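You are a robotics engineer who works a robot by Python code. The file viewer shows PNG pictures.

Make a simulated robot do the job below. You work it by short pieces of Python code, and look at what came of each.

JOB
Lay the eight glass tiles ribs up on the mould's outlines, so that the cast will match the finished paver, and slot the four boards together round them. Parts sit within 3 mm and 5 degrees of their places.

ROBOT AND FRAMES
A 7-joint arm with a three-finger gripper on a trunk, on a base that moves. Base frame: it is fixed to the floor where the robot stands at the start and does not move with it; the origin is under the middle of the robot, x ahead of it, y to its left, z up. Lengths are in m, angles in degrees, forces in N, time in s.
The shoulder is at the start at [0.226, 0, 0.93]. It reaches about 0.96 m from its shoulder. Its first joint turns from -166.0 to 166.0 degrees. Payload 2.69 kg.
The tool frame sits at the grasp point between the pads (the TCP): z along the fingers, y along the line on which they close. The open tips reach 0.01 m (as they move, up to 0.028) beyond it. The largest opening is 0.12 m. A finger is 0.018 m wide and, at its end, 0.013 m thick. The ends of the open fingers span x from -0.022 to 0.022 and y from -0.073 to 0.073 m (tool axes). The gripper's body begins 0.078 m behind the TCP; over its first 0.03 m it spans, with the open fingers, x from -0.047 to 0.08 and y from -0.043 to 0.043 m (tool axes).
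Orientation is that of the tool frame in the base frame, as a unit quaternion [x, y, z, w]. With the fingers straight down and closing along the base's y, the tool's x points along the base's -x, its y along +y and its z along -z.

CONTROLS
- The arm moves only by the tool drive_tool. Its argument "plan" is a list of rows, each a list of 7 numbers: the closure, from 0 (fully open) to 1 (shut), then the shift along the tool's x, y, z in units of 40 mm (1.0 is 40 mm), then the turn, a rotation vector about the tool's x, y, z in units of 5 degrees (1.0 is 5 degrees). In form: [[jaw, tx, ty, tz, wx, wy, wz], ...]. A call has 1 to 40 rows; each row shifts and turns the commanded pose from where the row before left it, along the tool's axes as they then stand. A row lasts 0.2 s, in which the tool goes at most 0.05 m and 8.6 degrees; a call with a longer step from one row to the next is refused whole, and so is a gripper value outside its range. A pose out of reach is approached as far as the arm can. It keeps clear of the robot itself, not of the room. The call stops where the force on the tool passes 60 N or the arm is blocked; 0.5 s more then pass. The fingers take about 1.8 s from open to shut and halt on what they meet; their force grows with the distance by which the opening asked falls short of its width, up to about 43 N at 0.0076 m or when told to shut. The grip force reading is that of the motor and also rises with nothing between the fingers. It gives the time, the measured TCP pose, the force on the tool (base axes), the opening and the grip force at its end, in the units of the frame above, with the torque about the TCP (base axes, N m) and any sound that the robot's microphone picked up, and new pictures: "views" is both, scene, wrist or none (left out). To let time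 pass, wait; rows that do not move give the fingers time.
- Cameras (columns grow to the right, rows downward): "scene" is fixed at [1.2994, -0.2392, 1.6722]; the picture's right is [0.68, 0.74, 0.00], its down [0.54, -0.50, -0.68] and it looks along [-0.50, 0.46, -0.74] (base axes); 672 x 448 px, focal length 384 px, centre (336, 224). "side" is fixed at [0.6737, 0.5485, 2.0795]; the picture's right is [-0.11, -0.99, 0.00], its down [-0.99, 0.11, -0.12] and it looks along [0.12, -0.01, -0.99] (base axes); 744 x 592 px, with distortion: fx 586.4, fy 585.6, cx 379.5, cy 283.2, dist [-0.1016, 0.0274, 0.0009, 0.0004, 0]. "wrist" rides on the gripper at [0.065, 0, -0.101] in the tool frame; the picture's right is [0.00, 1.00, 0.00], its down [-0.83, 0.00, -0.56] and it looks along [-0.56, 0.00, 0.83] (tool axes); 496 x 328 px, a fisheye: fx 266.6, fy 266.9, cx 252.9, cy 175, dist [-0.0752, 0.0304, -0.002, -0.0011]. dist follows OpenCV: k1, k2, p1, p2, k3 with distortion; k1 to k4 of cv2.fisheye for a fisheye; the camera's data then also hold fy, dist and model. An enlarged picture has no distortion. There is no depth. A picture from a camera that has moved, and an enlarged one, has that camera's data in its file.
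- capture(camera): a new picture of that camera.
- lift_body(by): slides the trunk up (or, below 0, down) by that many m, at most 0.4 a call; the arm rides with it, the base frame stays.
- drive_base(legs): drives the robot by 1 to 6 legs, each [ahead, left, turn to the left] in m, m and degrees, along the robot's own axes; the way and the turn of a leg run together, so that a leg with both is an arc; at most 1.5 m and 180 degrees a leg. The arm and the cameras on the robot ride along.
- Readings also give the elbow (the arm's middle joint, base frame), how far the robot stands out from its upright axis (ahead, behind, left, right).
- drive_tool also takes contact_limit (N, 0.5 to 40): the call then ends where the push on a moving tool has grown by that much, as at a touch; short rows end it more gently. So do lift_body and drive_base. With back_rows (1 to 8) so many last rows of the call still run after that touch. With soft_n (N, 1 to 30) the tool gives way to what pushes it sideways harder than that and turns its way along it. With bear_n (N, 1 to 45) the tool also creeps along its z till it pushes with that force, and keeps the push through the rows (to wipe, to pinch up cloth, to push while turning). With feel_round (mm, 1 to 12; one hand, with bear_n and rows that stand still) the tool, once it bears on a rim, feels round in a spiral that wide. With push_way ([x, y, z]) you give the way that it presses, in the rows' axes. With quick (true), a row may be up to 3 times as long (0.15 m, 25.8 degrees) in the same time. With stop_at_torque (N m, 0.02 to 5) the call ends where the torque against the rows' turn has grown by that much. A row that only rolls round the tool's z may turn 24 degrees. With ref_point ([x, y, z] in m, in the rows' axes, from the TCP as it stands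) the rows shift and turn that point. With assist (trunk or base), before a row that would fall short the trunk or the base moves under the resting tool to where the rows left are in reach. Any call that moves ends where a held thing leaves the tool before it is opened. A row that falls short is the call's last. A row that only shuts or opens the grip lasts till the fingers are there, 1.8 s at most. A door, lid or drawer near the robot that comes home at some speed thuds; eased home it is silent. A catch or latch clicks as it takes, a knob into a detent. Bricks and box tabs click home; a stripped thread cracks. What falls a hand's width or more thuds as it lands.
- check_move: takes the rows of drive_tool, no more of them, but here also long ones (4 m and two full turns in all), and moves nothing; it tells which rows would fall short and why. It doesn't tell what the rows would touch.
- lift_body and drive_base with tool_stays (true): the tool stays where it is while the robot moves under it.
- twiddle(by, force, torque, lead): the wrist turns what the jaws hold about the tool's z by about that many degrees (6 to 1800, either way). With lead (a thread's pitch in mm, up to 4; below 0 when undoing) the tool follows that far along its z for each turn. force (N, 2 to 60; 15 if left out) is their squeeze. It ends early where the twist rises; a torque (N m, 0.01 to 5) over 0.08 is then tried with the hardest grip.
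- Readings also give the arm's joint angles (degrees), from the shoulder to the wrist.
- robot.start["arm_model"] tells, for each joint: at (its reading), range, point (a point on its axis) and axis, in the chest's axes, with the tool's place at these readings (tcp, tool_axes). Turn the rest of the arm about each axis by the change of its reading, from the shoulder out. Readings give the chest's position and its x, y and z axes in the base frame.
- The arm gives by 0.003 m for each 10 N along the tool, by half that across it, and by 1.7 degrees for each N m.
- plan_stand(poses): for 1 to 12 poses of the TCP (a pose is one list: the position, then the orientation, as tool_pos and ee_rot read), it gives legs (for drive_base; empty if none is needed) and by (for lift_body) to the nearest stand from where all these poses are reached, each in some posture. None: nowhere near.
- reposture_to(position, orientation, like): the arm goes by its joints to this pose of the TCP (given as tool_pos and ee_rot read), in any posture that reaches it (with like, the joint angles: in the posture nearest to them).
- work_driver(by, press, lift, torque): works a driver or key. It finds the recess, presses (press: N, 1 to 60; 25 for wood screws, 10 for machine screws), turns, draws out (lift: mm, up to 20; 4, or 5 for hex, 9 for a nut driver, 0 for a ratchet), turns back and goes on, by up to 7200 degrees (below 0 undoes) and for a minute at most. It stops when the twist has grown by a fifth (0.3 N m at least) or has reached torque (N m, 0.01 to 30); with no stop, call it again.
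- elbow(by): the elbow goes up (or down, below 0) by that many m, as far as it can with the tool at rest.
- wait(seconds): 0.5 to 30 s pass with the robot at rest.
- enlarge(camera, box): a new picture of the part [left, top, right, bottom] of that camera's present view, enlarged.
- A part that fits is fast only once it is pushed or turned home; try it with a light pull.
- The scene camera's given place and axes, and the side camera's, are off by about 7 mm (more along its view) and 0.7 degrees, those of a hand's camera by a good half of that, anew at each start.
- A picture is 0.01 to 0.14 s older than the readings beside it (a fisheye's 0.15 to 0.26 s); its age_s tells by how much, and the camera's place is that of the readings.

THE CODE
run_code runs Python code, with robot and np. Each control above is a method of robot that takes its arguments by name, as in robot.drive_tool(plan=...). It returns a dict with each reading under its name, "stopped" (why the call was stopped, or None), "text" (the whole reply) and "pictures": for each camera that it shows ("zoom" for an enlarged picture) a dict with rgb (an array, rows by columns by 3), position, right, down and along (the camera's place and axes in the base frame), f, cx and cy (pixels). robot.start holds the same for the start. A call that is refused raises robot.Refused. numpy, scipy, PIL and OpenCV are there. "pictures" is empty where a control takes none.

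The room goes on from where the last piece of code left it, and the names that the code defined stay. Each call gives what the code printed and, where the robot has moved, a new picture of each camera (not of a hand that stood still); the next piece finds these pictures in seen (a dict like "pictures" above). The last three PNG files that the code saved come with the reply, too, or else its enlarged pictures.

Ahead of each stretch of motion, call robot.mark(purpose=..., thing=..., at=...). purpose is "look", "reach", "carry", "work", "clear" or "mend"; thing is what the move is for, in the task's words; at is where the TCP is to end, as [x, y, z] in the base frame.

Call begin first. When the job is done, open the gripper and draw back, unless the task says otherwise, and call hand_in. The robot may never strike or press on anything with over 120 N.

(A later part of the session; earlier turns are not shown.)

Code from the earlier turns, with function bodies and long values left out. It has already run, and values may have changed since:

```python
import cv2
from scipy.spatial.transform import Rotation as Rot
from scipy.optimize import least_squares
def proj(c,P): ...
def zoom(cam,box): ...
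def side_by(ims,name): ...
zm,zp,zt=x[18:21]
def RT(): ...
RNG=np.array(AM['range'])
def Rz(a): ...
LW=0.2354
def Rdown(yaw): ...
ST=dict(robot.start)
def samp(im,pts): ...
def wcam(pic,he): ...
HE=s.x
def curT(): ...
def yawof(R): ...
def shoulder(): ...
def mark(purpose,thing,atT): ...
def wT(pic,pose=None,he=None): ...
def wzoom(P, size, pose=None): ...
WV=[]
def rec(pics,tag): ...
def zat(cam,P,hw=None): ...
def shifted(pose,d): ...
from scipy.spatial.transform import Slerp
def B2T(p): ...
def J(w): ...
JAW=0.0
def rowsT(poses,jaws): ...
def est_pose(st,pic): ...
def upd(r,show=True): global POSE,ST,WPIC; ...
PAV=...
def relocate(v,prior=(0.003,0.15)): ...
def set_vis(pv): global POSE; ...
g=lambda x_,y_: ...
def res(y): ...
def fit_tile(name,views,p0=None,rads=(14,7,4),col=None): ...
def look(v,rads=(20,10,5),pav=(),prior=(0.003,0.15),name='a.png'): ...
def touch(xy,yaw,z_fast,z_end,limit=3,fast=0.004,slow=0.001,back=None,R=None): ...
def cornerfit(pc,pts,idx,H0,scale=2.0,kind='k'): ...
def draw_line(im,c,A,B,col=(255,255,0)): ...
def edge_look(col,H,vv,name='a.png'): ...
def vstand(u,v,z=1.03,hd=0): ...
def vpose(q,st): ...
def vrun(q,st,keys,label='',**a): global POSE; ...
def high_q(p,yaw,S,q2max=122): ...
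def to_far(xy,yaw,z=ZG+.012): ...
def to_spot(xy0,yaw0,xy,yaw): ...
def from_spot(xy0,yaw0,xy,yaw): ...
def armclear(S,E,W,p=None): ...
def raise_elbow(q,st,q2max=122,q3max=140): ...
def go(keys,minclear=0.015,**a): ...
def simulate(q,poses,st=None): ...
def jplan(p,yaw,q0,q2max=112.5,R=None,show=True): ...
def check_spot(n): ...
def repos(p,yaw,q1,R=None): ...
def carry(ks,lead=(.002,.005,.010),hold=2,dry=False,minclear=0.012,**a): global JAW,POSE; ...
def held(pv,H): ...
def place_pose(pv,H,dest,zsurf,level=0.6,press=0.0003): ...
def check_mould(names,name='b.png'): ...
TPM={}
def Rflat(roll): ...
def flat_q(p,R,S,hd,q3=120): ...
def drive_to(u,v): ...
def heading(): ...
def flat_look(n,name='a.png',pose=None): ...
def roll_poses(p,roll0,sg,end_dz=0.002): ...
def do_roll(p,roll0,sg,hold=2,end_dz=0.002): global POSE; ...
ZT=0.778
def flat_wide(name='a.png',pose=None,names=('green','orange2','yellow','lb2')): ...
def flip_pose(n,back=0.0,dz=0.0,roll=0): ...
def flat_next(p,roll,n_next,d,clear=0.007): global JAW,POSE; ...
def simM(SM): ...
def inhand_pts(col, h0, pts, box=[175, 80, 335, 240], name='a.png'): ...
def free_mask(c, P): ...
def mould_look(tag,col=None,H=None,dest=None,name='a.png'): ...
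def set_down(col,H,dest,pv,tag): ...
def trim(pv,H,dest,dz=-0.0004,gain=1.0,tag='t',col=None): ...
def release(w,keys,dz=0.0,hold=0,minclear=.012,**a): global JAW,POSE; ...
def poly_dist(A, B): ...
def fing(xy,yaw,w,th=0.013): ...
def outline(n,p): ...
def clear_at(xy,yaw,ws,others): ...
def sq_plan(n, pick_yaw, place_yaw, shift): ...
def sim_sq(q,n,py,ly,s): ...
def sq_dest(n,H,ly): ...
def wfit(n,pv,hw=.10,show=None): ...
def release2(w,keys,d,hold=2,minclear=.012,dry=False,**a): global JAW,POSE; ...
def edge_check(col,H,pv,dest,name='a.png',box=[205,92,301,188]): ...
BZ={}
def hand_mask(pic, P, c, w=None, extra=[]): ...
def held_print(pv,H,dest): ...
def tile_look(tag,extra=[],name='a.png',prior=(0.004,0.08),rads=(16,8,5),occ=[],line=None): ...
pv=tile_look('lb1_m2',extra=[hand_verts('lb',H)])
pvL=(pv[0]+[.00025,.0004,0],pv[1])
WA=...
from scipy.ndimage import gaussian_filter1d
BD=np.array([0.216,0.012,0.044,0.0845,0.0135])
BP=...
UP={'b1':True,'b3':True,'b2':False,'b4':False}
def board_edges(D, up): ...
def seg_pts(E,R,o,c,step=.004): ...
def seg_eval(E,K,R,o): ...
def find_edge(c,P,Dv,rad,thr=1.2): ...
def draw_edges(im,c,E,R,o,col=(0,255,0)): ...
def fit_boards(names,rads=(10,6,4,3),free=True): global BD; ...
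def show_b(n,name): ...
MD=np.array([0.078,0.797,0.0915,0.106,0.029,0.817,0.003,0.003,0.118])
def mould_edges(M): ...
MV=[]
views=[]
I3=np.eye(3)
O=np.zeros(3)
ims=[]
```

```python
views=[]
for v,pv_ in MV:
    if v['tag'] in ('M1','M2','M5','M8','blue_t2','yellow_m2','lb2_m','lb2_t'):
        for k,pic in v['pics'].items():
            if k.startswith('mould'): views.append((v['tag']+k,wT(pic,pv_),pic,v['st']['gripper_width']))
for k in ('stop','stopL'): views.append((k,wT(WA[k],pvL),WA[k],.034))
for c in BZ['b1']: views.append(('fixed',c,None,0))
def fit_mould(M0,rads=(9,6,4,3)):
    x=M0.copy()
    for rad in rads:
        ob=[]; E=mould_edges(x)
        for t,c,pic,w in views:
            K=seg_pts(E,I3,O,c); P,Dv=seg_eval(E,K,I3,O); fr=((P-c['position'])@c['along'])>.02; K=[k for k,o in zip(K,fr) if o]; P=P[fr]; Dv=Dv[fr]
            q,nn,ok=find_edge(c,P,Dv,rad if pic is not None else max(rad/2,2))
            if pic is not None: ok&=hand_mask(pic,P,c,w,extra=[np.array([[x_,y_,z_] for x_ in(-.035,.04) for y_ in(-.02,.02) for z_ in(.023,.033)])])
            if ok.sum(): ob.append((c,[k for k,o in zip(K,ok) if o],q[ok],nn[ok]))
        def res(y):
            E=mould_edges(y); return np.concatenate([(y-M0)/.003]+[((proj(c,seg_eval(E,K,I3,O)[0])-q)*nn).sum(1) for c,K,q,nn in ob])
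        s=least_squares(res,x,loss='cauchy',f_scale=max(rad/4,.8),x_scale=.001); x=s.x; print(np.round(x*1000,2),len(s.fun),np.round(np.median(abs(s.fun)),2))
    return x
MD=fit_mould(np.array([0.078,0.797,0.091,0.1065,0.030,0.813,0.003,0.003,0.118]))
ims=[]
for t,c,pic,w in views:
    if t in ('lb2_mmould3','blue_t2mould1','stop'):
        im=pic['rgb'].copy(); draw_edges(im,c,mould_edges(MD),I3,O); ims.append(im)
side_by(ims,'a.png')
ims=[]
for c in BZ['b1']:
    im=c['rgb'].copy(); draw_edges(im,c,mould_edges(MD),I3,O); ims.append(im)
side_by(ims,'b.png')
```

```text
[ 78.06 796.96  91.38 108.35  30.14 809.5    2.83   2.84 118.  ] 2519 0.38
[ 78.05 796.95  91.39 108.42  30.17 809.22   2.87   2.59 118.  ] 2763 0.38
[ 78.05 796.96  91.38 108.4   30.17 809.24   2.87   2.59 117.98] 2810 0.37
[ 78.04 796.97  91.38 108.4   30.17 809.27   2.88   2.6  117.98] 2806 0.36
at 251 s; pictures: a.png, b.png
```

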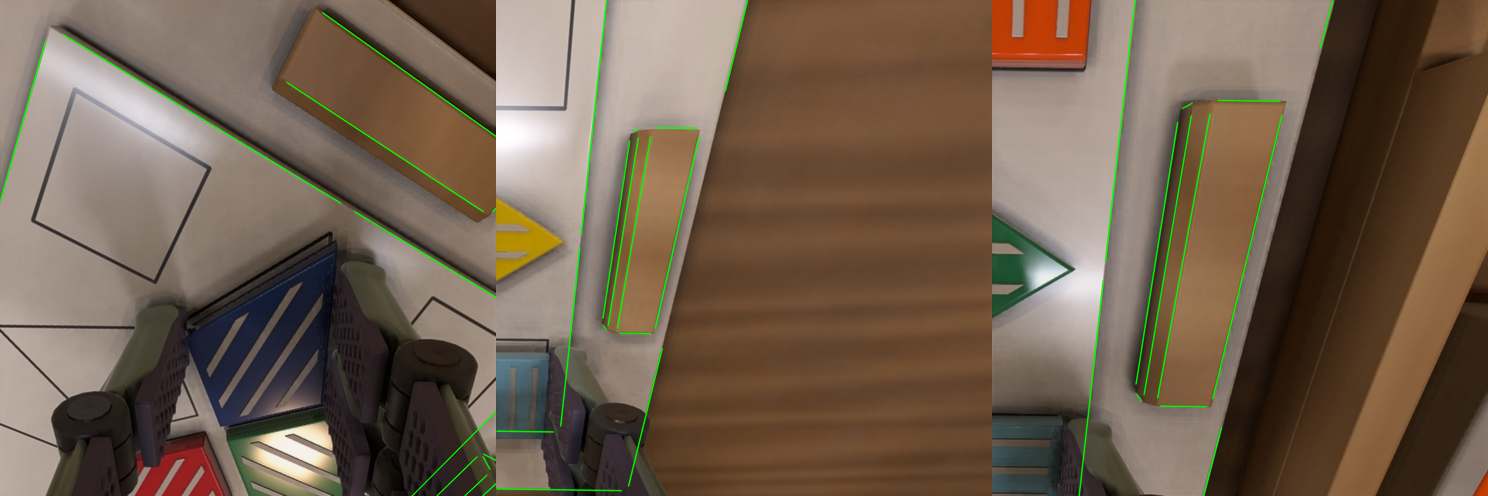

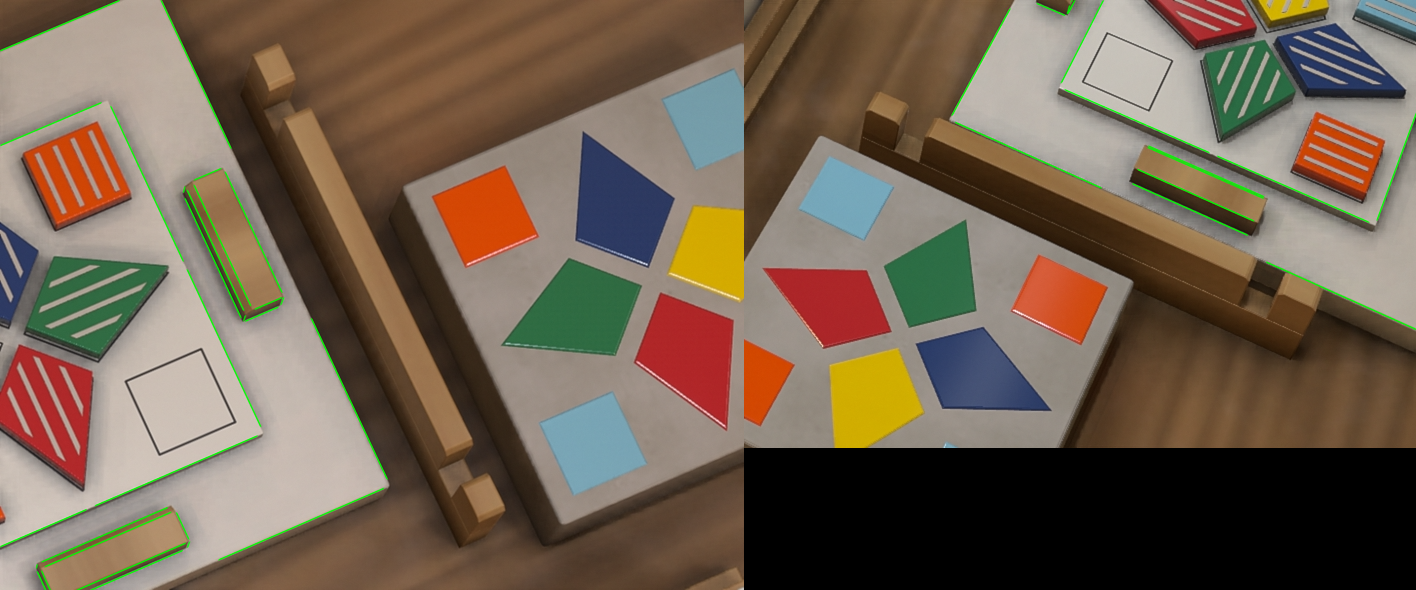

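```python
print(LW,ST['trunk travel left (down, up)'],ST['stands out'],ST['robot x, y, heading'],heading(),RNG)
am=robot.start['arm_model']; print(am)
```

```text
0.2354 [-0.603, 0.01] [0.879, 0.306, 0.306, 0.306] [0.2259, 0.2987, 16.8] -0.5983040910898992 [[-164.  164.]
 [ -66.  124.]
 [-147.  147.]
 [   2.  147.]
 [-164.  164.]
 [-115.  115.]
 [-172.  172.]]
{'at': [-38.86, 123.76, 53.79, 96.37, 47.76, 115.16, 101.29], 'range': [[-164.0, 164.0], [-66.0, 124.0], [-147.0, 147.0], [2.0, 147.0], [-164.0, 164.0], [-115.0, 115.0], [-172.0, 172.0]], 'point': [[0.1, 0.0, 0.1], [0.1, 0.0, 0.0], [0.1699, 0.0563, 0.06], [0.3419, 0.1583, 0.2174], [0.386, 0.0712, 0.2879], [0.4294, -0.1459, 0.3923], [0.4293, -0.1461, 0.3223]], 'axis': [[0.0, 0.0, -1.0], [0.6274, -0.7787, 0.0], [0.6474, 0.5216, 0.5557], [0.7198, -0.1787, -0.6708], [0.1773, -0.887, 0.4264], [0.9808, 0.1952, -0.0017], [-0.0014, -0.0017, -1.0]], 'slides': [False, False, False, False, False, False, False], 'tcp': [0.4291, -0.1463, 0.1569], 'tool_axes': [[-1.0, 0.0007, 0.0014], [0.0007, 1.0, -0.0017], [-0.0014, -0.0017, -1.0]]}
at 251 s; pictures: none, as the robot has not moved
```

```python
TIP=0.0314; BH=BD[2]; ZB=MD[1]; DEEP=0.022
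ZP=ZT+BH-DEEP+TIP; ZS=ZB+BH-DEEP+TIP; print(ZP,ZS)
q=np.array(ST['joint angles']); p,R=curT()
q=vrun(q,ST,[(p+[0,0,.04],180),(np.r_[-.0425,-.143,ZP+.04],180),(np.r_[-.0425,-.143,ZP],180)],'b1 pick')
q=vrun(q,ST,[(np.r_[-.0425,-.143,ZS+.035],180),(np.r_[0,-.0847,ZS+.035],180),(np.r_[0,-.0847,ZS],180)],'b1 place')
q=vrun(q,ST,[(np.r_[0,-.0847,ZS+.05],180),(np.r_[-.1,-.3,.90],180),(np.r_[-.228,-.461,ZP+.05],180),(np.r_[-.228,-.461,ZP],180)],'b3 pick')
q=vrun(q,ST,[(np.r_[-.22,-.455,.92],180),(np.r_[-.06,-.29,.94],180),(np.r_[0,.0847,.93],180),(np.r_[0,.0847,ZS],180)],'b3 place')
q3=q
for su,sv in [(-.625,.40),(-.60,.40),(-.60,.46),(-.56,.40),(-.625,.50)]:
    print(su,sv); dv=sv-.096; du=su+.625
    q=vrun(q3,ST,[(np.r_[0,.0847,.95],180),(np.r_[0,.10,1.11],180),(np.r_[-.17-du,min(.654-dv,.30),1.12],180)],' up')
    st=vstand(su,sv,1.026)
    q=vrun(q,st,[(np.r_[-.16,.665,1.10],180),(np.r_[-.171,.654,.9],180),(np.r_[-.171,.654,ZP],180)],' b4 pick')
# paver's edge next to b1
print([ (k,np.round(v_,4)) for k,v_ in list(PAV.items())[:0]])
c=BZ['b1'][0]
def ray_z(c,uv,z):
    d=c['along']+c['right']*(uv[0]-c['cx'])/c['f']+c['down']*(uv[1]-c['cy'])/c['f']; return c['position']+d*(z-c['position'][2])/d[2]
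print(ray_z(c,(404,187),.817),ray_z(c,(561,524),.817),ray_z(c,(390,216),ZT),ray_z(c,(543,543),ZT))
```

```text
0.8326269694214598 0.8515953906165612
b1 pick    n=6 card [113.  96. 164.] q [-13. 101.  99.  71.  76.  85. -57.] marg [137.  19.  48.  64.  88.  27. 115.] Ez 1.09 err 0
b1 place   n=6 card [112. 103. 213.] q [-16. 102.  99.  63.  76.  88. -47.] marg [148.  19.  48.  61.  88.  25. 116.] Ez 1.09 err 0
b3 pick    n=15 card [116. 107. 213.] q [ 29.  99. 101.  50.  76.  87. -79.] marg [134.  18.  46.  47.  88.  24.  93.] Ez 1.08 err 0
b3 place   n=21 card [115.  24.  64.] q [-35. 102.  97.  72.  76.  87. -36.] marg [129.  16.  46.  43.  88.  19.  94.] Ez 1.10 err 0
-0.625 0.4
 up        n=15 card [118.  30.   2.] q [-72. 119.  71.  80.  62. 111. -19.] marg [ 92.   5.  51.  47.  88.   4. 136.] Ez 1.21 err 0
 b4 pick   n=10 card [240.  33.   4.] q [-79.  99.  91.  99.  82.  88. -20.] marg [ 85.   5.  56.  48.  82.   4. 152.] Ez 1.08 err 0
-0.6 0.4
 up        n=16 card [118.  30.   1.] q [-76. 119.  69.  86.  61. 111. -21.] marg [ 88.   5.  51.  47.  88.   4. 136.] Ez 1.21 err 0
 b4 pick   n=10 card [231.  33.   4.] q [-83.  99.  90. 104.  82.  88. -21.] marg [ 81.   5.  57.  43.  82.   5. 151.] Ez 1.08 err 0
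-0.6 0.46
 up        n=15 card [119.  31.   2.] q [-76. 119.  68.  86.  60. 111. -22.] marg [ 88.   5.  51.  46.  88.   4. 136.] Ez 1.21 err 0
 b4 pick   n=10 card [231.  33.   4.] q [-80.  99.  90. 110.  82.  87. -30.] marg [ 84.   6.  57.  37.  82.   5. 142.] Ez 1.08 err 0
-0.56 0.4
 up        n=16 card [119.  31.   3.] q [-83. 119.  65.  93.  58. 110. -22.] marg [ 81.   5.  51.  47.  88.   4. 136.] Ez 1.21 err 0
 b4 pick   n=10 card [215.  33.   4.] q [-89.  99.  89. 111.  82.  87. -22.] marg [ 75.   5.  58.  36.  82.   5. 150.] Ez 1.08 err 0
-0.625 0.5
 up        n=14 card [119.  30.   4.] q [-69. 119.  69.  85.  61. 111. -27.] marg [ 95.   5.  51.  47.  88.   4. 136.] Ez 1.21 err 0
 b4 pick   n=10 card [245.  33.   4.] q [-73.  99.  90. 108.  82.  87. -35.] marg [ 91.   6.  57.  39.  82.   5. 137.] Ez 1.08 err 0
[]
[-0.0097 -0.171   0.817 ] [-0.164  -0.1694  0.817 ] [-0.0084 -0.172   0.778 ] [-0.1627 -0.1708  0.778 ]
at 251 s; pictures: none, as the robot has not moved
```

```python
set_vis(pvL); p,R=curT()
b=BP['b1']; tgt=np.r_[b[0],b[1]+.0005,ZP+.034]
keys=[(p+[0,-0.0005,.03],R,J(.042)),(np.r_[p[0]+.004,p[1]-.025,ZP+.055],180.3,J(.036)),(np.r_[tgt[0],tgt[1],ZP+.055],180+b[2],J(.022)),(tgt,180+b[2],J(.021))]
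mark('reach','board',tgt)
r=release2(.042,keys,[0.0001,0.0004,-0.0003],v=.02,blend=.02,hold=3)
```

```text
16 rows; card [115.  94. 165.] end q [-13. 104.  98.  70.  75.  88. -56.] margins [137.  18.  49.  64.  88.  26. 116.]
stop: None | t 254.7 | T [ -44.9 -141.4  867.4] yaw -179.9 z-axis [-0.    -0.005 -1.   ] | F [-0.7, 0.0, 0.8] w 0.021 0.0
   q [-13.5, 103.8, 97.4, 70.3, 74.4, 87.6, -56.2] elbow [-0.275  0.14   1.105] shoulder [-0.625  0.096  1.026] clear [0.125 0.129 0.251] {}
   err [-2.4  1.2  0.8]
at 255 s; pictures: scene, wrist, side
```

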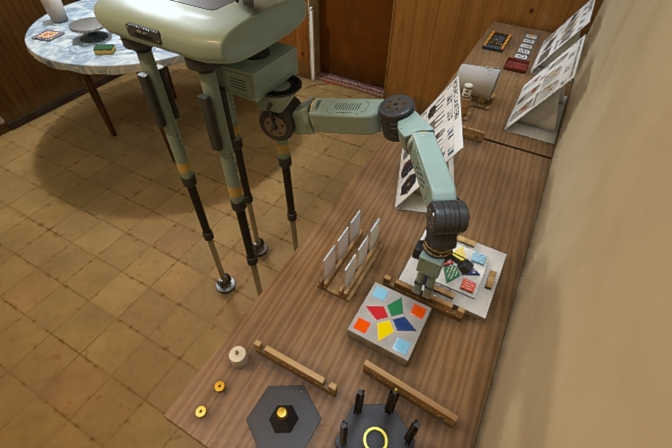

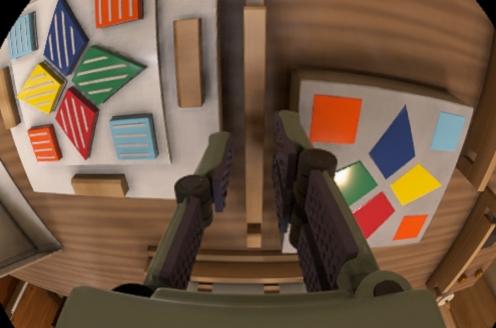

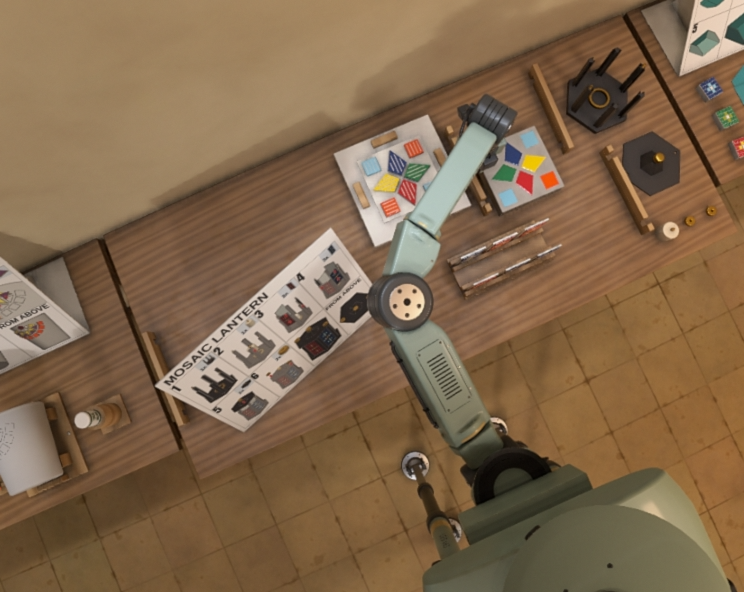

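```python
BS={n:(Rz(BP[n][2]),np.r_[BP[n][:2],ZT]) for n in BP}     # board poses (R, bottom centre) in the table frame
def occluded(c,P,R,o,lo,hi):
    A=R.T@(c['position']-o); B=(P-o)@R; d=B-A; d[abs(d)<1e-12]=1e-12
    t0=(np.array(lo)-A)/d; t1=(np.array(hi)-A)/d; tn=np.minimum(t0,t1).max(1); tf=np.maximum(t0,t1).min(1)
    return (tn<tf)&(tn<1-.004/np.linalg.norm(d,axis=1))&(tf>0)
def bbox(g=0.0): return [-BD[0]/2-g,-BD[1]/2-g,0],[BD[0]/2+g,BD[1]/2+g,BD[2]+g]
GRID=[[x,y,x+150,y+150] for y in (0,135) for x in (20,120,230,326)]
def grid_pics(): return {'g%d'%i:zoom('wrist',b) for i,b in enumerate(GRID)}
def wobs(pics,pv,E,R,o,rad,occ,w,thr=1.2):
    ob=[]
    for k,pic in pics.items():
        c=wT(pic,pv); K=seg_pts(E,R,o,c)
        if not K: continue
        P,Dv=seg_eval(E,K,R,o); fr=((P-c['position'])@c['along'])>.03
        if not fr.any(): continue
        K=[a for a,b in zip(K,fr) if b]; P=P[fr]; Dv=Dv[fr]; q,nn,ok=find_edge(c,P,Dv,rad,thr); ok&=hand_mask(pic,P,c,w)
        for Ro,oo,lo,hi in occ: ok&=~occluded(c,P,Ro,oo,lo,hi)
        if ok.sum(): ob.append((pic,[a for a,b in zip(K,ok) if b],P[ok],q[ok],nn[ok]))
    return ob
def scene_look(tag,static=(),mould=True,HB=None,prior=(0.004,0.15),rads=(14,8,4,3),name='a.png',pics=None,show=(1,2)):
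    pC=est_pose(ST,WPIC); pose=(B2T(pC[0]),RT().T@pC[1]); pics=pics or grid_pics(); w=ST['gripper_width']; v=rec(pics,tag); v['poseC']=pC; d=np.zeros(6)
    for rad in rads:
        pv=shifted(pose,d); occ={n:(*BS[n],*bbox(.001)) for n in BS if BS[n] is not None}
        if HB is not None: occ['held']=(pv[1]@HB[0],pv[0]+pv[1]@HB[1],*bbox(.002))
        ob=wobs(pics,pv,mould_edges(MD),I3,O,rad,occ.values(),w) if mould else []
        for n in static: ob+=wobs(pics,pv,board_edges(BD,UP[n]),*BS[n],rad,[b for m,b in occ.items() if m!=n],w)
        N=sum(len(o[1]) for o in ob); k=min(1,np.sqrt(60/max(N,1)))
        def res(d): return np.r_[np.concatenate([((proj(wT(pic,shifted(pose,d)),P)-q)*n).sum(1) for pic,K,P,q,n in ob]),d[:3]/prior[0]/k,d[3:]/np.radians(prior[1])/k]
        fs=max(rad/4,.8)
        def loss(z):
            r=np.vstack([np.log1p(z),1/(1+z),-1/(1+z)**2]); r[:,-6:]=np.vstack([z[-6:],np.ones(6),np.zeros(6)]); return r
        s=least_squares(res,d,loss=loss,f_scale=fs,x_scale=.001); d=s.x
    pv=shifted(pose,d); v['pv']=pv
    print('vision-reading',np.round(d[:3]*1000,1),np.round(np.degrees(d[3:]),2),'pose',np.round(pv[0]*1000,1),'yaw %.2f'%yawof(pv[1]),np.round(pv[1][:,2],4),'n',N,'res %.2f px'%np.median(abs(s.fun)))
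    if name:
        ims=[]
        for i in show:
            pic=pics['g%d'%i]; im=pic['rgb'].copy(); c=wT(pic,pv)
            if mould: draw_edges(im,c,mould_edges(MD),I3,O,(0,200,255))
            for n in static: draw_edges(im,c,board_edges(BD,UP[n]),*BS[n],(255,0,255))
            if HB is not None: draw_edges(im,c,board_edges(BD,HB[2]),pv[1]@HB[0],pv[0]+pv[1]@HB[1])
            ims.append(im)
        side_by(ims,name)
    return pv
pics=grid_pics()
pv0=scene_look('b1_pre',(),pics=pics,name=None)
pv=scene_look('b1_pre',('b1',),pics=pics,show=(1,2,5))
p_=wfit('lb1',pv0,show='b.png'); TPM['lb1']=p_
```

```text
vision-reading [ 0.3 -0.8  0.3] [0.03 0.1  0.11] pose [ -44.5 -142.2  867.7] yaw -179.78 [-0.0018 -0.0042 -1.    ] n 575 res 0.35 px
vision-reading [ 0.3 -0.8  0.3] [0.03 0.1  0.11] pose [ -44.5 -142.2  867.7] yaw -179.78 [-0.0018 -0.0042 -1.    ] n 575 res 0.35 px
lb1 [-52.5 -52.4] 0.3 18 0.05
    off by [-0.3  -0.22]
at 255 s; pictures: a.png, b.png
```

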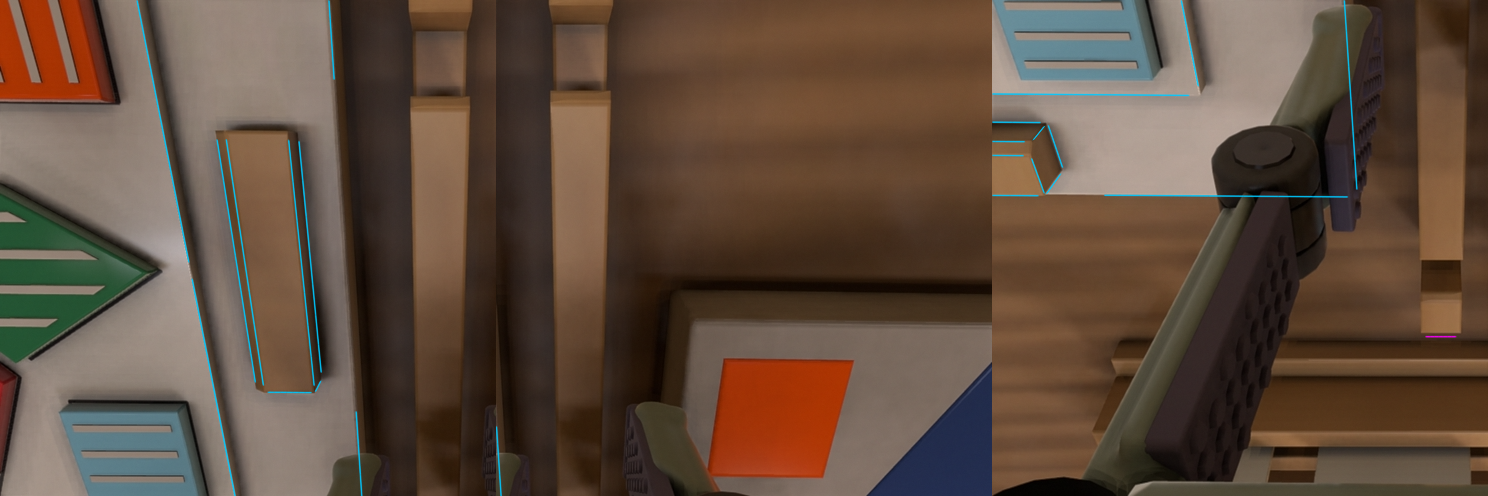

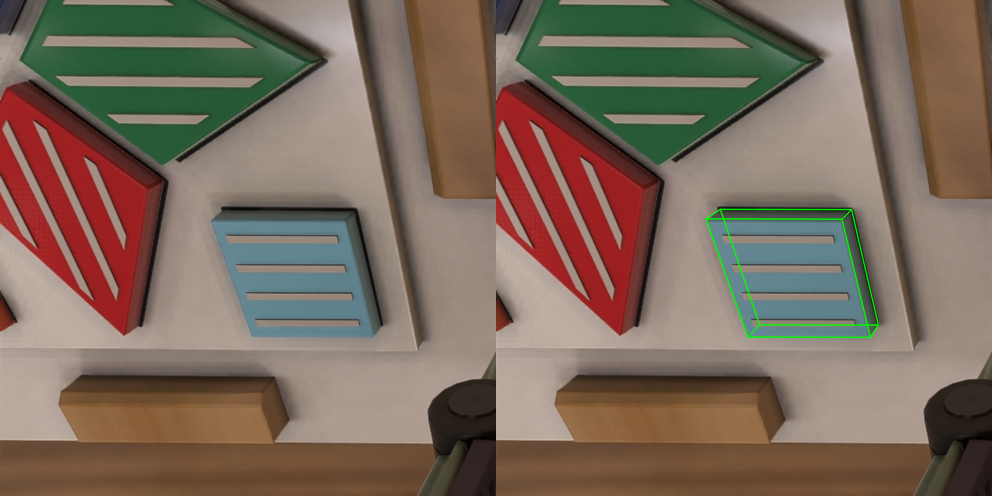

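```python
CW,CH=0.0025,0.0025
def top_edges(D,up,cw=None,ch=None):
    cw=CW if cw is None else cw; ch=CH if ch is None else ch
    L,t,h,a,nw=D; L2=L/2; t2=t/2; xi=a-nw/2; xo=a+nw/2; E=[]; Z=np.array([0,0,1.]); X=np.array([1.,0,0]); ty=t2-.0015
    for s in (-1,1):
        xs=np.linspace(-1,1,5)*((xi-.005) if up else L2-.003)
        for x0,x1 in zip(xs[:-1],xs[1:]): E.append(([x0,s*t2,h],[x1,s*t2,h],Z,None))
        if up:
            for e in (-1,1): E.append(([e*(xo+.004),s*t2,h],[e*(L2-.002),s*t2,h],Z,None))
    for e in (-1,1):
        E.append(([e*L2,-ty,h],[e*L2,ty,h],Z,None))
        if up:
            ni=(e*X*ch+Z*cw)/np.hypot(cw,ch); no=(-e*X*ch+Z*cw)/np.hypot(cw,ch)
            E.append(([e*(xi-cw),-ty,h],[e*(xi-cw),ty,h],Z,None)); E.append(([e*(xo+cw),-ty,h],[e*(xo+cw),ty,h],Z,None))
            E.append(([e*xi,-ty,h-ch],[e*xi,ty,h-ch],ni,None)); E.append(([e*xo,-ty,h-ch],[e*xo,ty,h-ch],no,None))
    return E
SB={'near':[215,0,295,50],'mid':[205,50,305,150],'far':[222,200,286,264]}
bp={k:zoom('wrist',b) for k,b in SB.items()}
ims=[]
for k,pic in bp.items():
    im=pic['rgb'].copy(); draw_edges(im,wT(pic,pv0),top_edges(BD,True),*BS['b1']); ims.append(im)
side_by(ims,'a.png'); side_by([p_['rgb'] for p_ in bp.values()],'b.png')
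```

```text
at 255 s; pictures: a.png, b.png
```

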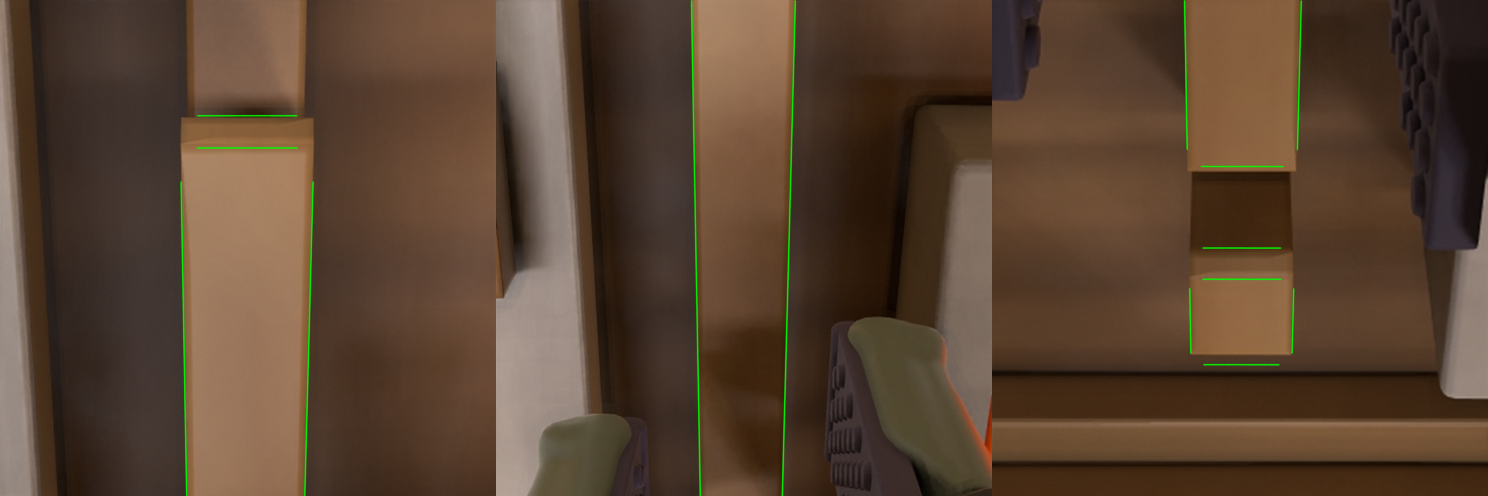

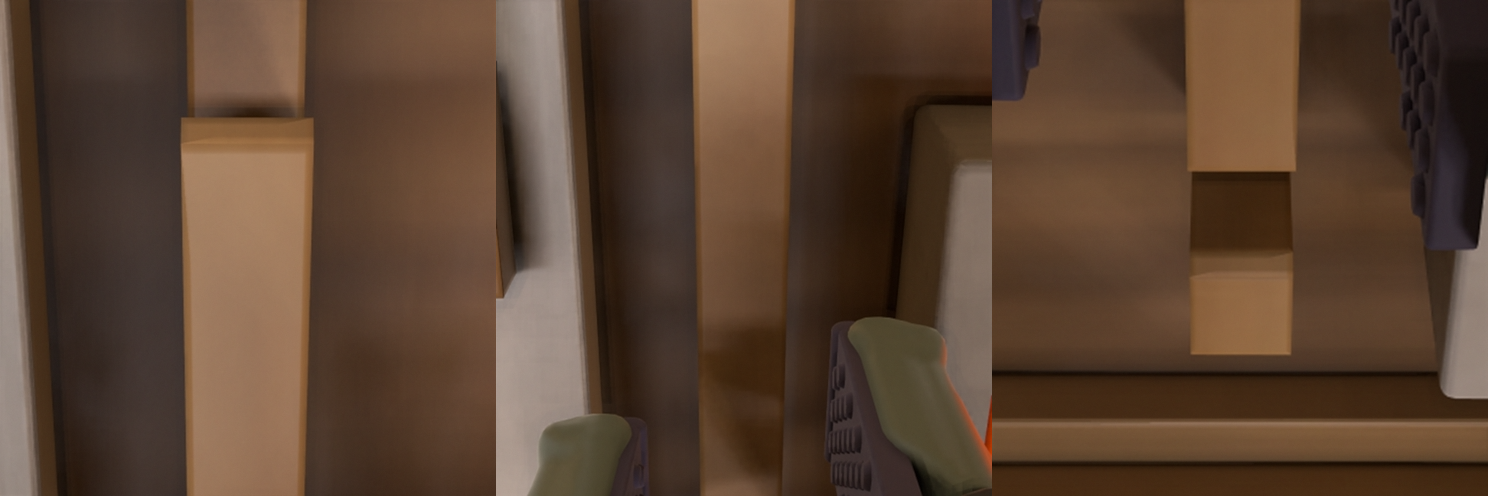

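```python
CW,CH=0.002,0.002
_top=top_edges
def top_edges(D,up):
    E=_top(D,up)
    if up:
        for i,(A,B,n1,n2) in enumerate(E):
            if abs(abs(A[0])-D[0]/2)<1e-9 and A[0]==B[0]: A=list(A);B=list(B); A[0]=B[0]=np.sign(A[0])*(D[0]/2-.002); E[i]=(A,B,n1,n2)
    return E
def HB_from(pv,R,o,up): return (pv[1].T@R,pv[1].T@(o-pv[0]),up)
def board_inhand(HB,name='b.png',rads=(14,8,5),sig=(.003,.001,.001,.3,.3,.3),boxes={'near':[205,0,305,30],'mid':[205,40,305,140],'far':[212,200,296,284]}):
    # refine the held board's pose in the tool frame: shift x,y,z, turn about x,y,z
    pics={k:zoom('wrist',b) for k,b in boxes.items()}; E=top_edges(BD,HB[2]); d=np.zeros(6); w=ST['gripper_width']; top=HB[1]+HB[0]@[0,0,BH]
    def pose(d): Q=Rot.from_rotvec(d[3:]).as_matrix(); return Q@HB[0],top+d[:3]+Q@(HB[1]-top)
    for rad in rads:
        ob=[]
        for k,pic in pics.items():
            c=wcam(pic,HE); R,o=pose(d); K=seg_pts(E,R,o,c,.002); P,Dv=seg_eval(E,K,R,o); fr=((P-c['position'])@c['along'])>.03
            K=[a for a,b in zip(K,fr) if b]; P=P[fr]; Dv=Dv[fr]; q,nn,ok=find_edge(c,P,Dv,rad,.8)
            ok&=~((abs(Dv[:,0])>.7)&(P[:,0]<.03)&(P[:,0]>-.075))
            if ok.sum(): ob.append((c,[a for a,b in zip(K,ok) if b],q[ok],nn[ok]))
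        def res(d): R,o=pose(d); return np.r_[np.concatenate([((proj(c,seg_eval(E,K,R,o)[0])-q)*n).sum(1)*.4 for c,K,q,n in ob]),d[:3]/sig[:3],d[3:]/np.radians(sig[3:])]
        s=least_squares(res,d,loss='soft_l1',f_scale=1,x_scale=.001); d=s.x
    R,o=pose(d); ims=[]
    for k,pic in pics.items(): im=pic['rgb'].copy(); draw_edges(im,wcam(pic,HE),E,R,o); ims.append(im)
    if name: side_by(ims,name)
    print('in hand: change',np.round(d[:3]*1000,2),np.round(np.degrees(d[3:]),2),'top centre',np.round((o+R@[0,0,BH])*1000,2),'x axis',np.round(R[:,0],4),'z axis',np.round(R[:,2],4),'n',len(s.fun),'res %.2f'%(np.median(abs(s.fun))/.4)); return (R,o,HB[2])
pv=pv0; set_vis(pv); b=BP['b1']; tgt=np.r_[b[0],b[1]+.0003,ZP]; yw=180+b[2]
mark('reach','board',tgt)
r=go([(tgt+[0,0,.018],yw),(tgt,yw)],v=.008,ramp=1.5,blend=.005,hold=1,then_jaw=J(.005),minclear=.005)
HB=HB_from((tgt,Rdown(yw)),*BS['b1'],True); BS['b1']=None
pv=scene_look('b1_grip',(),HB=HB,name=None); HB=HB_from(pv,Rz(b[2]),np.r_[b[:2],ZT],True); print(HB)
HB=board_inhand(HB)
```

```text
stop: None | t 257.3 | T [ -42.6 -141.8  833.1] yaw -179.3 z-axis [ 0.007  0.001 -1.   ] | F [0.3, 0.3, 0.2] w 0.0121 33.3
   q [-13.4, 101.5, 99.4, 71.0, 76.5, 84.8, -57.3] elbow [-0.274  0.141  1.093] shoulder [-0.625  0.096  1.026] clear [0.117 0.12  0.252] {}
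   9 rows, err [-0.1  1.   0.5] [ 0.07 -0.43  0.22] mean F [-0.1, -0.21, -0.07]
vision-reading [ 0.6 -0.8  0.4] [-0.04  0.11  0.05] pose [ -42.  -142.6  833.5] yaw -179.29 [ 0.0056  0.0004 -1.    ] n 478 res 0.48 px
(array([[ 1.    ,  0.0046,  0.0056],
       [ 0.0046, -1.    , -0.0004],
       [ 0.0056,  0.0004, -1.    ]]), array([-0.0008,  0.0005,  0.0554]), True)
in hand: change [-0.12 -0.86 -0.12] [-0.    0.05 -0.  ] top centre [-0.65 -0.35 10.11] x axis [1.     0.0045 0.0048] z axis [ 0.0048 -0.0004 -1.    ] n 80 res 0.39
at 257 s; pictures: scene, wrist, side, b.png
```

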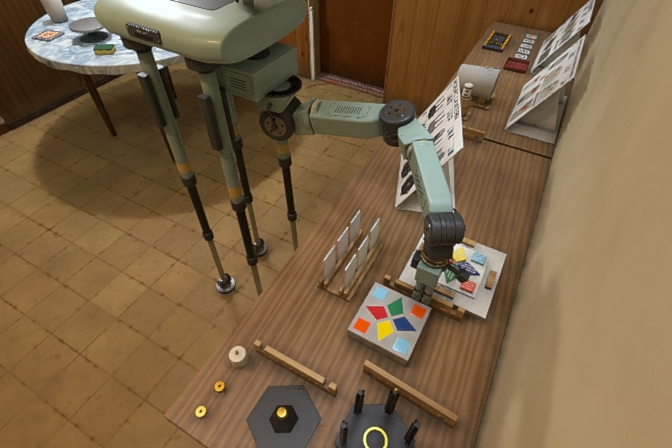

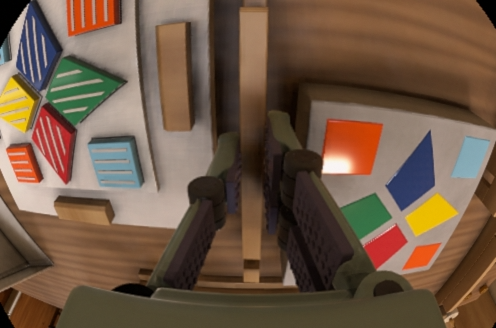

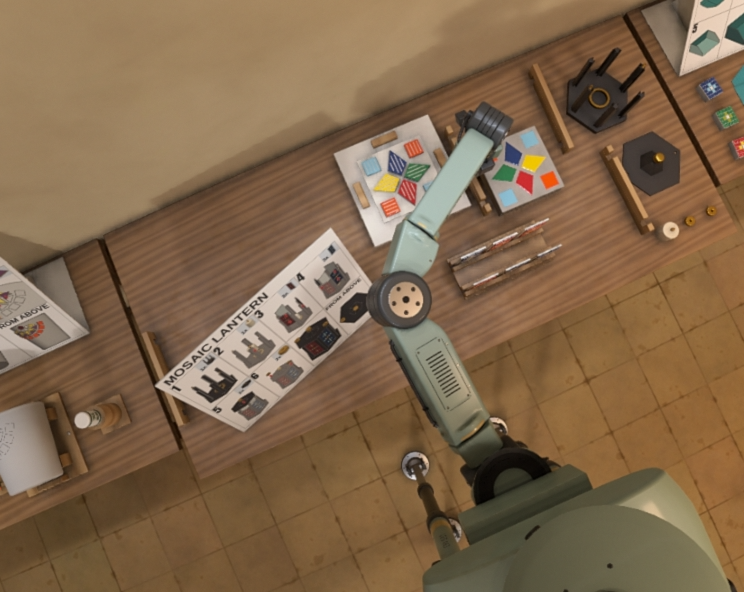

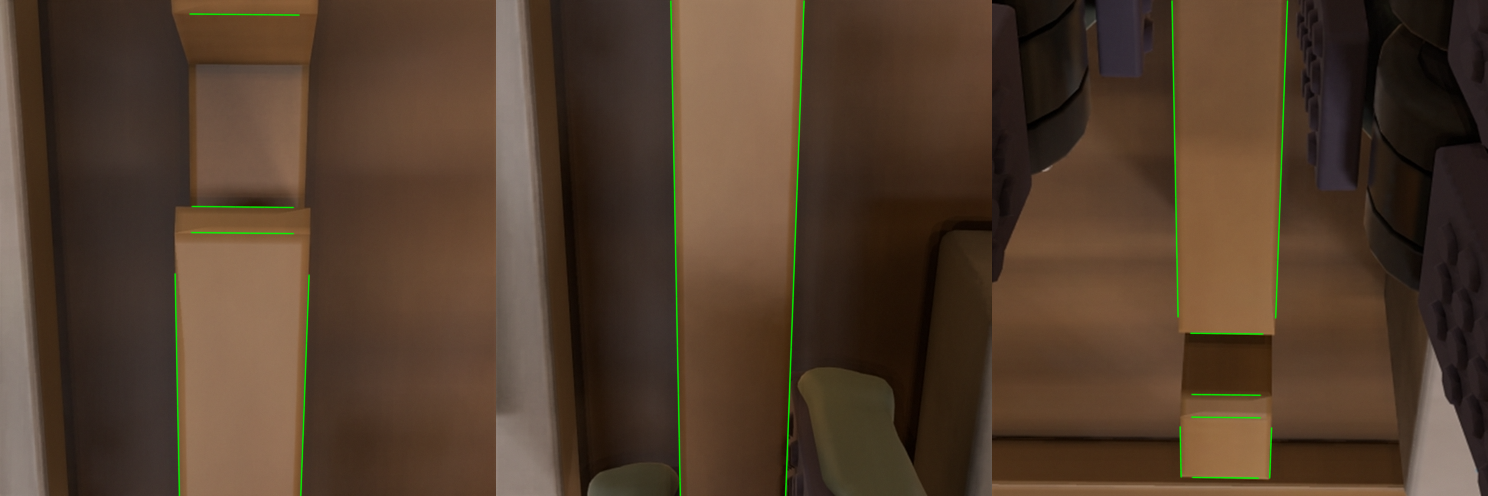

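```python
def tcp_board(HB,o,ang): R=Rz(ang)@HB[0].T; return np.array(o,float)-R@HB[1],R
def board_at(pv,HB,o=None,ang=0):
    R=pv[1]@HB[0]; c=pv[0]+pv[1]@HB[1]; a=np.degrees(np.arctan2(R[1,0],R[0,0])); ends=[c+R[:,0]*s*.108 for s in (-1,1)]
    print('board bottom centre',np.round(c*1000,1),'angle %.2f'%a,'up',np.round(R[:,2],4),'end heights over seat',[round(float(e[2]-ZB)*1000,1) for e in ends]); return R,c
set_vis(pv); p,R=curT(); board_at(pv,HB)
SEAT={'b1':(np.array([0,-.0853,ZB]),0.),'b3':(np.array([0,.0853,ZB]),0.)}
pt,Rt=tcp_board(HB,*SEAT['b1']); print(pt)
mark('carry','board',pt)
ks=[(np.r_[p[:2],pt[2]+.036],R),(np.r_[pt[:2],pt[2]+.036],Rt),(pt+[0,0,.018],Rt)]
r=carry(ks,lead=(.002,.006,.012),v=.016,blend=.014,ramp=2)
HB=board_inhand(HB); pv=scene_look('b1_m',(),HB=HB); board_at(pv,HB)
```

```text
board bottom centre [ -42.6 -142.3  778.1] angle 0.45 up [-0.0008  0.      1.    ] end heights over seat [-18.9, -18.8]
[ 0.0006 -0.0856  0.8523]
15 rows; card [115. 111. 214.] end q [-15. 103.  98.  62.  75.  89. -47.] margins [149.  19.  48.  60.  88.  25. 115.]
stop: None | t 260.4 | T [ -1.1 -84.5 868. ] yaw -180.0 z-axis [ 0.007 -0.    -1.   ] | F [0.4, 0.6, -0.1] w 0.0121 33.8
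   q [-15.9, 102.9, 98.0, 63.2, 75.2, 88.6, -46.8] elbow [-0.277  0.156  1.099] shoulder [-0.625  0.096  1.026] clear [0.118 0.109 0.212] {}
   err [-1.7  1.2 -2.3] [-0.03 -0.11 -0.23]
in hand: change [-0.01  0.03 -0.04] [-0.02  0.06 -0.  ] top centre [-0.66 -0.32 10.07] x axis [1.     0.0045 0.0037] z axis [ 0.0038 -0.0007 -1.    ] n 82 res 0.46
vision-reading [-0.  -1.7  0.5] [0.   0.18 0.15] pose [ -1.1 -86.1 868.4] yaw -179.83 [ 0.0036 -0.0001 -1.    ] n 426 res 0.37 px
board bottom centre [ -1.8 -85.9 813.1] angle -0.09 up [0.0002 0.0009 1.    ] end heights over seat [16.2, 16.1]
at 260 s; pictures: scene, wrist, side, b.png, a.png
```

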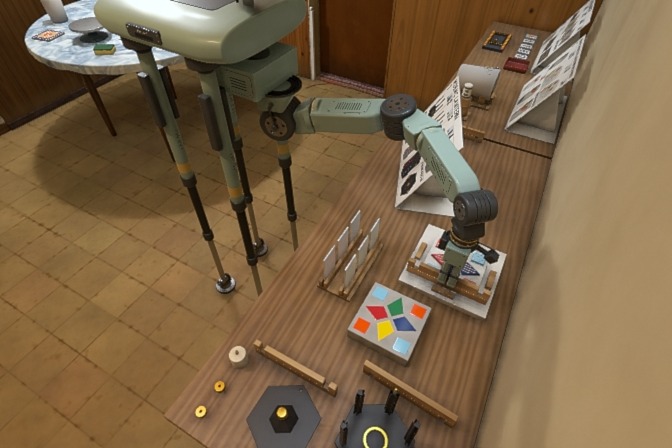

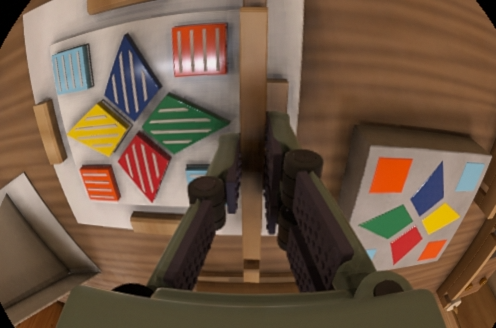

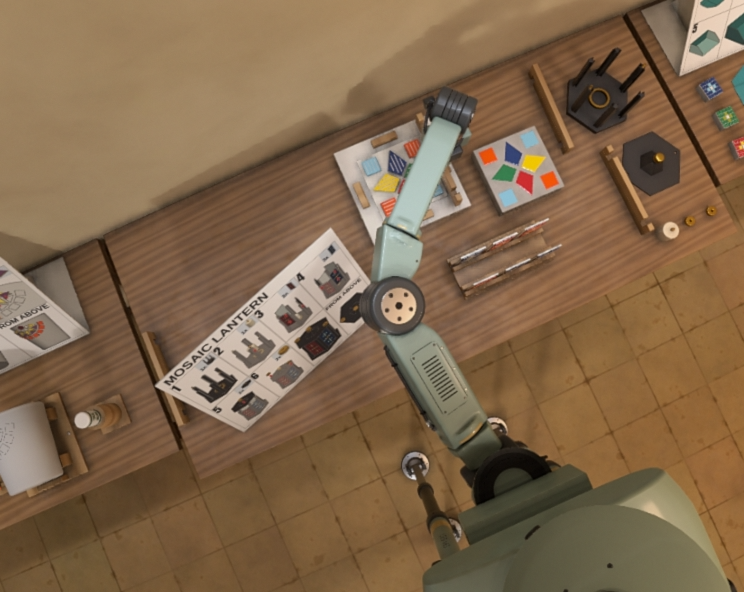

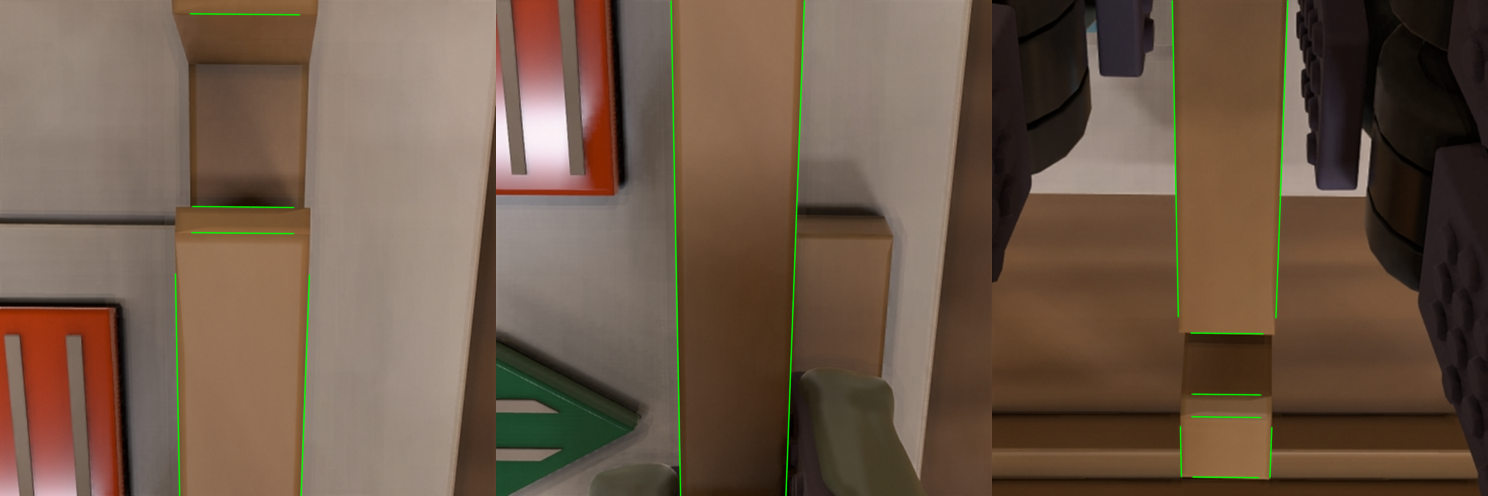

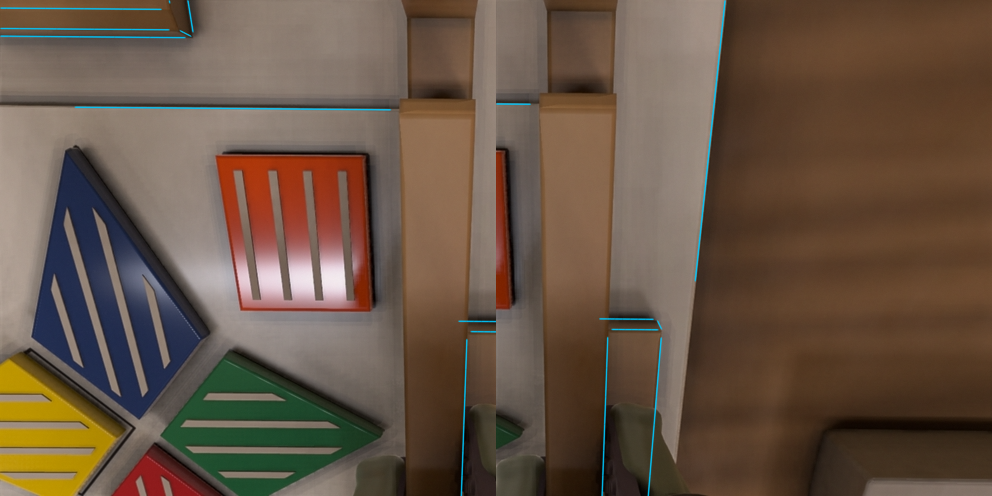

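```python
def fixed_fit(R,o,up,rads=(5,3,2.5),name='c.png',sig=(.003,.003,.003,.2,.2,.5),cams=('side','scene'),occ=[]):
    cs=[zat(k,o+[0,0,.02],{'side':66,'scene':60}[k]) for k in cams]; E=board_edges(BD,up); d=np.zeros(6)
    S=shoulder(); p,Rt=curT(); Ee=B2T(np.array(ST['elbow'])); W=p-LW*Rt[:,2]
    caps=[(Ee,W,.055),(W,p-.08*Rt[:,2],.055),(p-.08*Rt[:,2],p+.03*Rt[:,2],.033),(S,Ee,.06),(p-.11*Rt[:,2],p-.11*Rt[:,2]+.07*Rt[:,0],.024)]
    def hidden(c,P):
        h=np.zeros(len(P),bool); dr=P-c['position']; dr/=np.linalg.norm(dr,axis=1)[:,None]
        for A,B,r_ in caps:
            for t in np.linspace(0,1,14):
                w=A+(B-A)*t-c['position']; h|=np.linalg.norm(w-(dr@w)[:,None]*dr,axis=1)<r_
        return h
    pose=lambda d:(Rot.from_rotvec(d[3:]).as_matrix()@R,o+d[:3])
    for rad in rads:
        ob=[]
        for c in cs:
            K=seg_pts(E,*pose(d),c); P,Dv=seg_eval(E,K,*pose(d)); q,nn,ok=find_edge(c,P,Dv,rad); ok&=~hidden(c,P)&(P[:,2]>zm+.004)
            for Ro,oo,lo,hi in occ: ok&=~occluded(c,P,Ro,oo,lo,hi)
            if ok.sum(): ob.append((c,[a for a,b in zip(K,ok) if b],q[ok],nn[ok]))
        def res(d): return np.r_[np.concatenate([((proj(c,seg_eval(E,K,*pose(d))[0])-q)*n).sum(1) for c,K,q,n in ob]),d[:3]/sig[:3],d[3:]/np.radians(sig[3:])]
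        s=least_squares(res,d,loss='cauchy',f_scale=1,x_scale=.001); d=s.x
    R2,o2=pose(d); ims=[]
    for c in cs: im=c['rgb'].copy(); draw_edges(im,c,E,R2,o2); ims.append(im)
    if name: side_by(ims,name)
    print('fixed cams: bottom centre',np.round(o2*1000,1),'angle %.2f'%np.degrees(np.arctan2(R2[1,0],R2[0,0])),'up',np.round(R2[:,2],4),'n',[len(a[1]) for a in ob],'res %.2f'%np.median(abs(s.fun))); return R2,o2
def lower(pv,HB,o,ang,dz_end,limit=8,step=.0025,rot=1.0,hold=2):
    # line the held board up with seat (o,ang) in the first rows, and go down till its bottom is dz_end over the seat
    set_vis(pv); p,R=curT(); pt,Rt=tcp_board(HB,np.array(o)+[0,0,dz_end],ang); n=max(2,int(np.ceil((p[2]-pt[2])/step))); sl=Slerp([0,1],Rot.from_matrix([R,Rt]))
    poses=[]
    for k in range(1,n+1):
        a=k/n; b=min(1,k/2); Rk=sl(b*rot).as_matrix(); c=(p+R@HB[1])*(1-b)+np.array(o)*b; c[2]=(p+R@HB[1])[2]*(1-a)+(o[2]+dz_end)*a; poses.append((c-Rk@HB[1],Rk))
    rows=rowsT(poses,[JAW]*n)+[[JAW,0,0,0,0,0,0]]*hold
    r=robot.drive_tool(plan=rows,contact_limit=limit); upd(r); print('   mean F',r.get('mean force'),'torque',r.get('ft_torque')); return r
fixed_fit(*board_at(pv,HB),True,name=None)
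r=lower(pv,HB,np.array([0,-.0855,ZB]),0,.008)
pv=scene_look('b1_m2',(),HB=HB,name=None); fixed_fit(*board_at(pv,HB),True)
```

```text
board bottom centre [ -1.8 -85.9 813.1] angle -0.09 up [0.0002 0.0009 1.    ] end heights over seat [16.2, 16.1]
fixed cams: bottom centre [ -1.6 -86.5 812.4] angle -0.08 up [0.0012 0.0201 0.9998] n [31, 82] res 0.27
stop: None | t 262.4 | T [  0.6 -83.7 861. ] yaw -179.9 z-axis [ 0.007  0.002 -1.   ] | F [-0.9, 0.5, -1.1] w 0.0121 33.6
   q [-15.7, 102.4, 98.4, 62.8, 75.6, 88.1, -46.6] elbow [-0.275  0.156  1.1  ] shoulder [-0.625  0.096  1.026] clear [0.117 0.108 0.212] {}
   mean F [-0.03, 0.67, -0.88] torque [0.05, -0.01, 0.01]
vision-reading [ 1.7 -1.1 -0.9] [0.   0.23 0.16] pose [  2.3 -84.8 860.1] yaw -179.77 [ 0.0031  0.002  -1.    ] n 389 res 0.37 px
board bottom centre [  1.7 -84.4 804.8] angle -0.03 up [ 0.0006 -0.0013  1.    ] end heights over seat [7.9, 7.8]
fixed cams: bottom centre [  1.4 -84.8 804.8] angle -0.04 up [0.0006 0.009  1.    ] n [26, 74] res 0.26
at 262 s; pictures: scene, wrist, side, c.png
```

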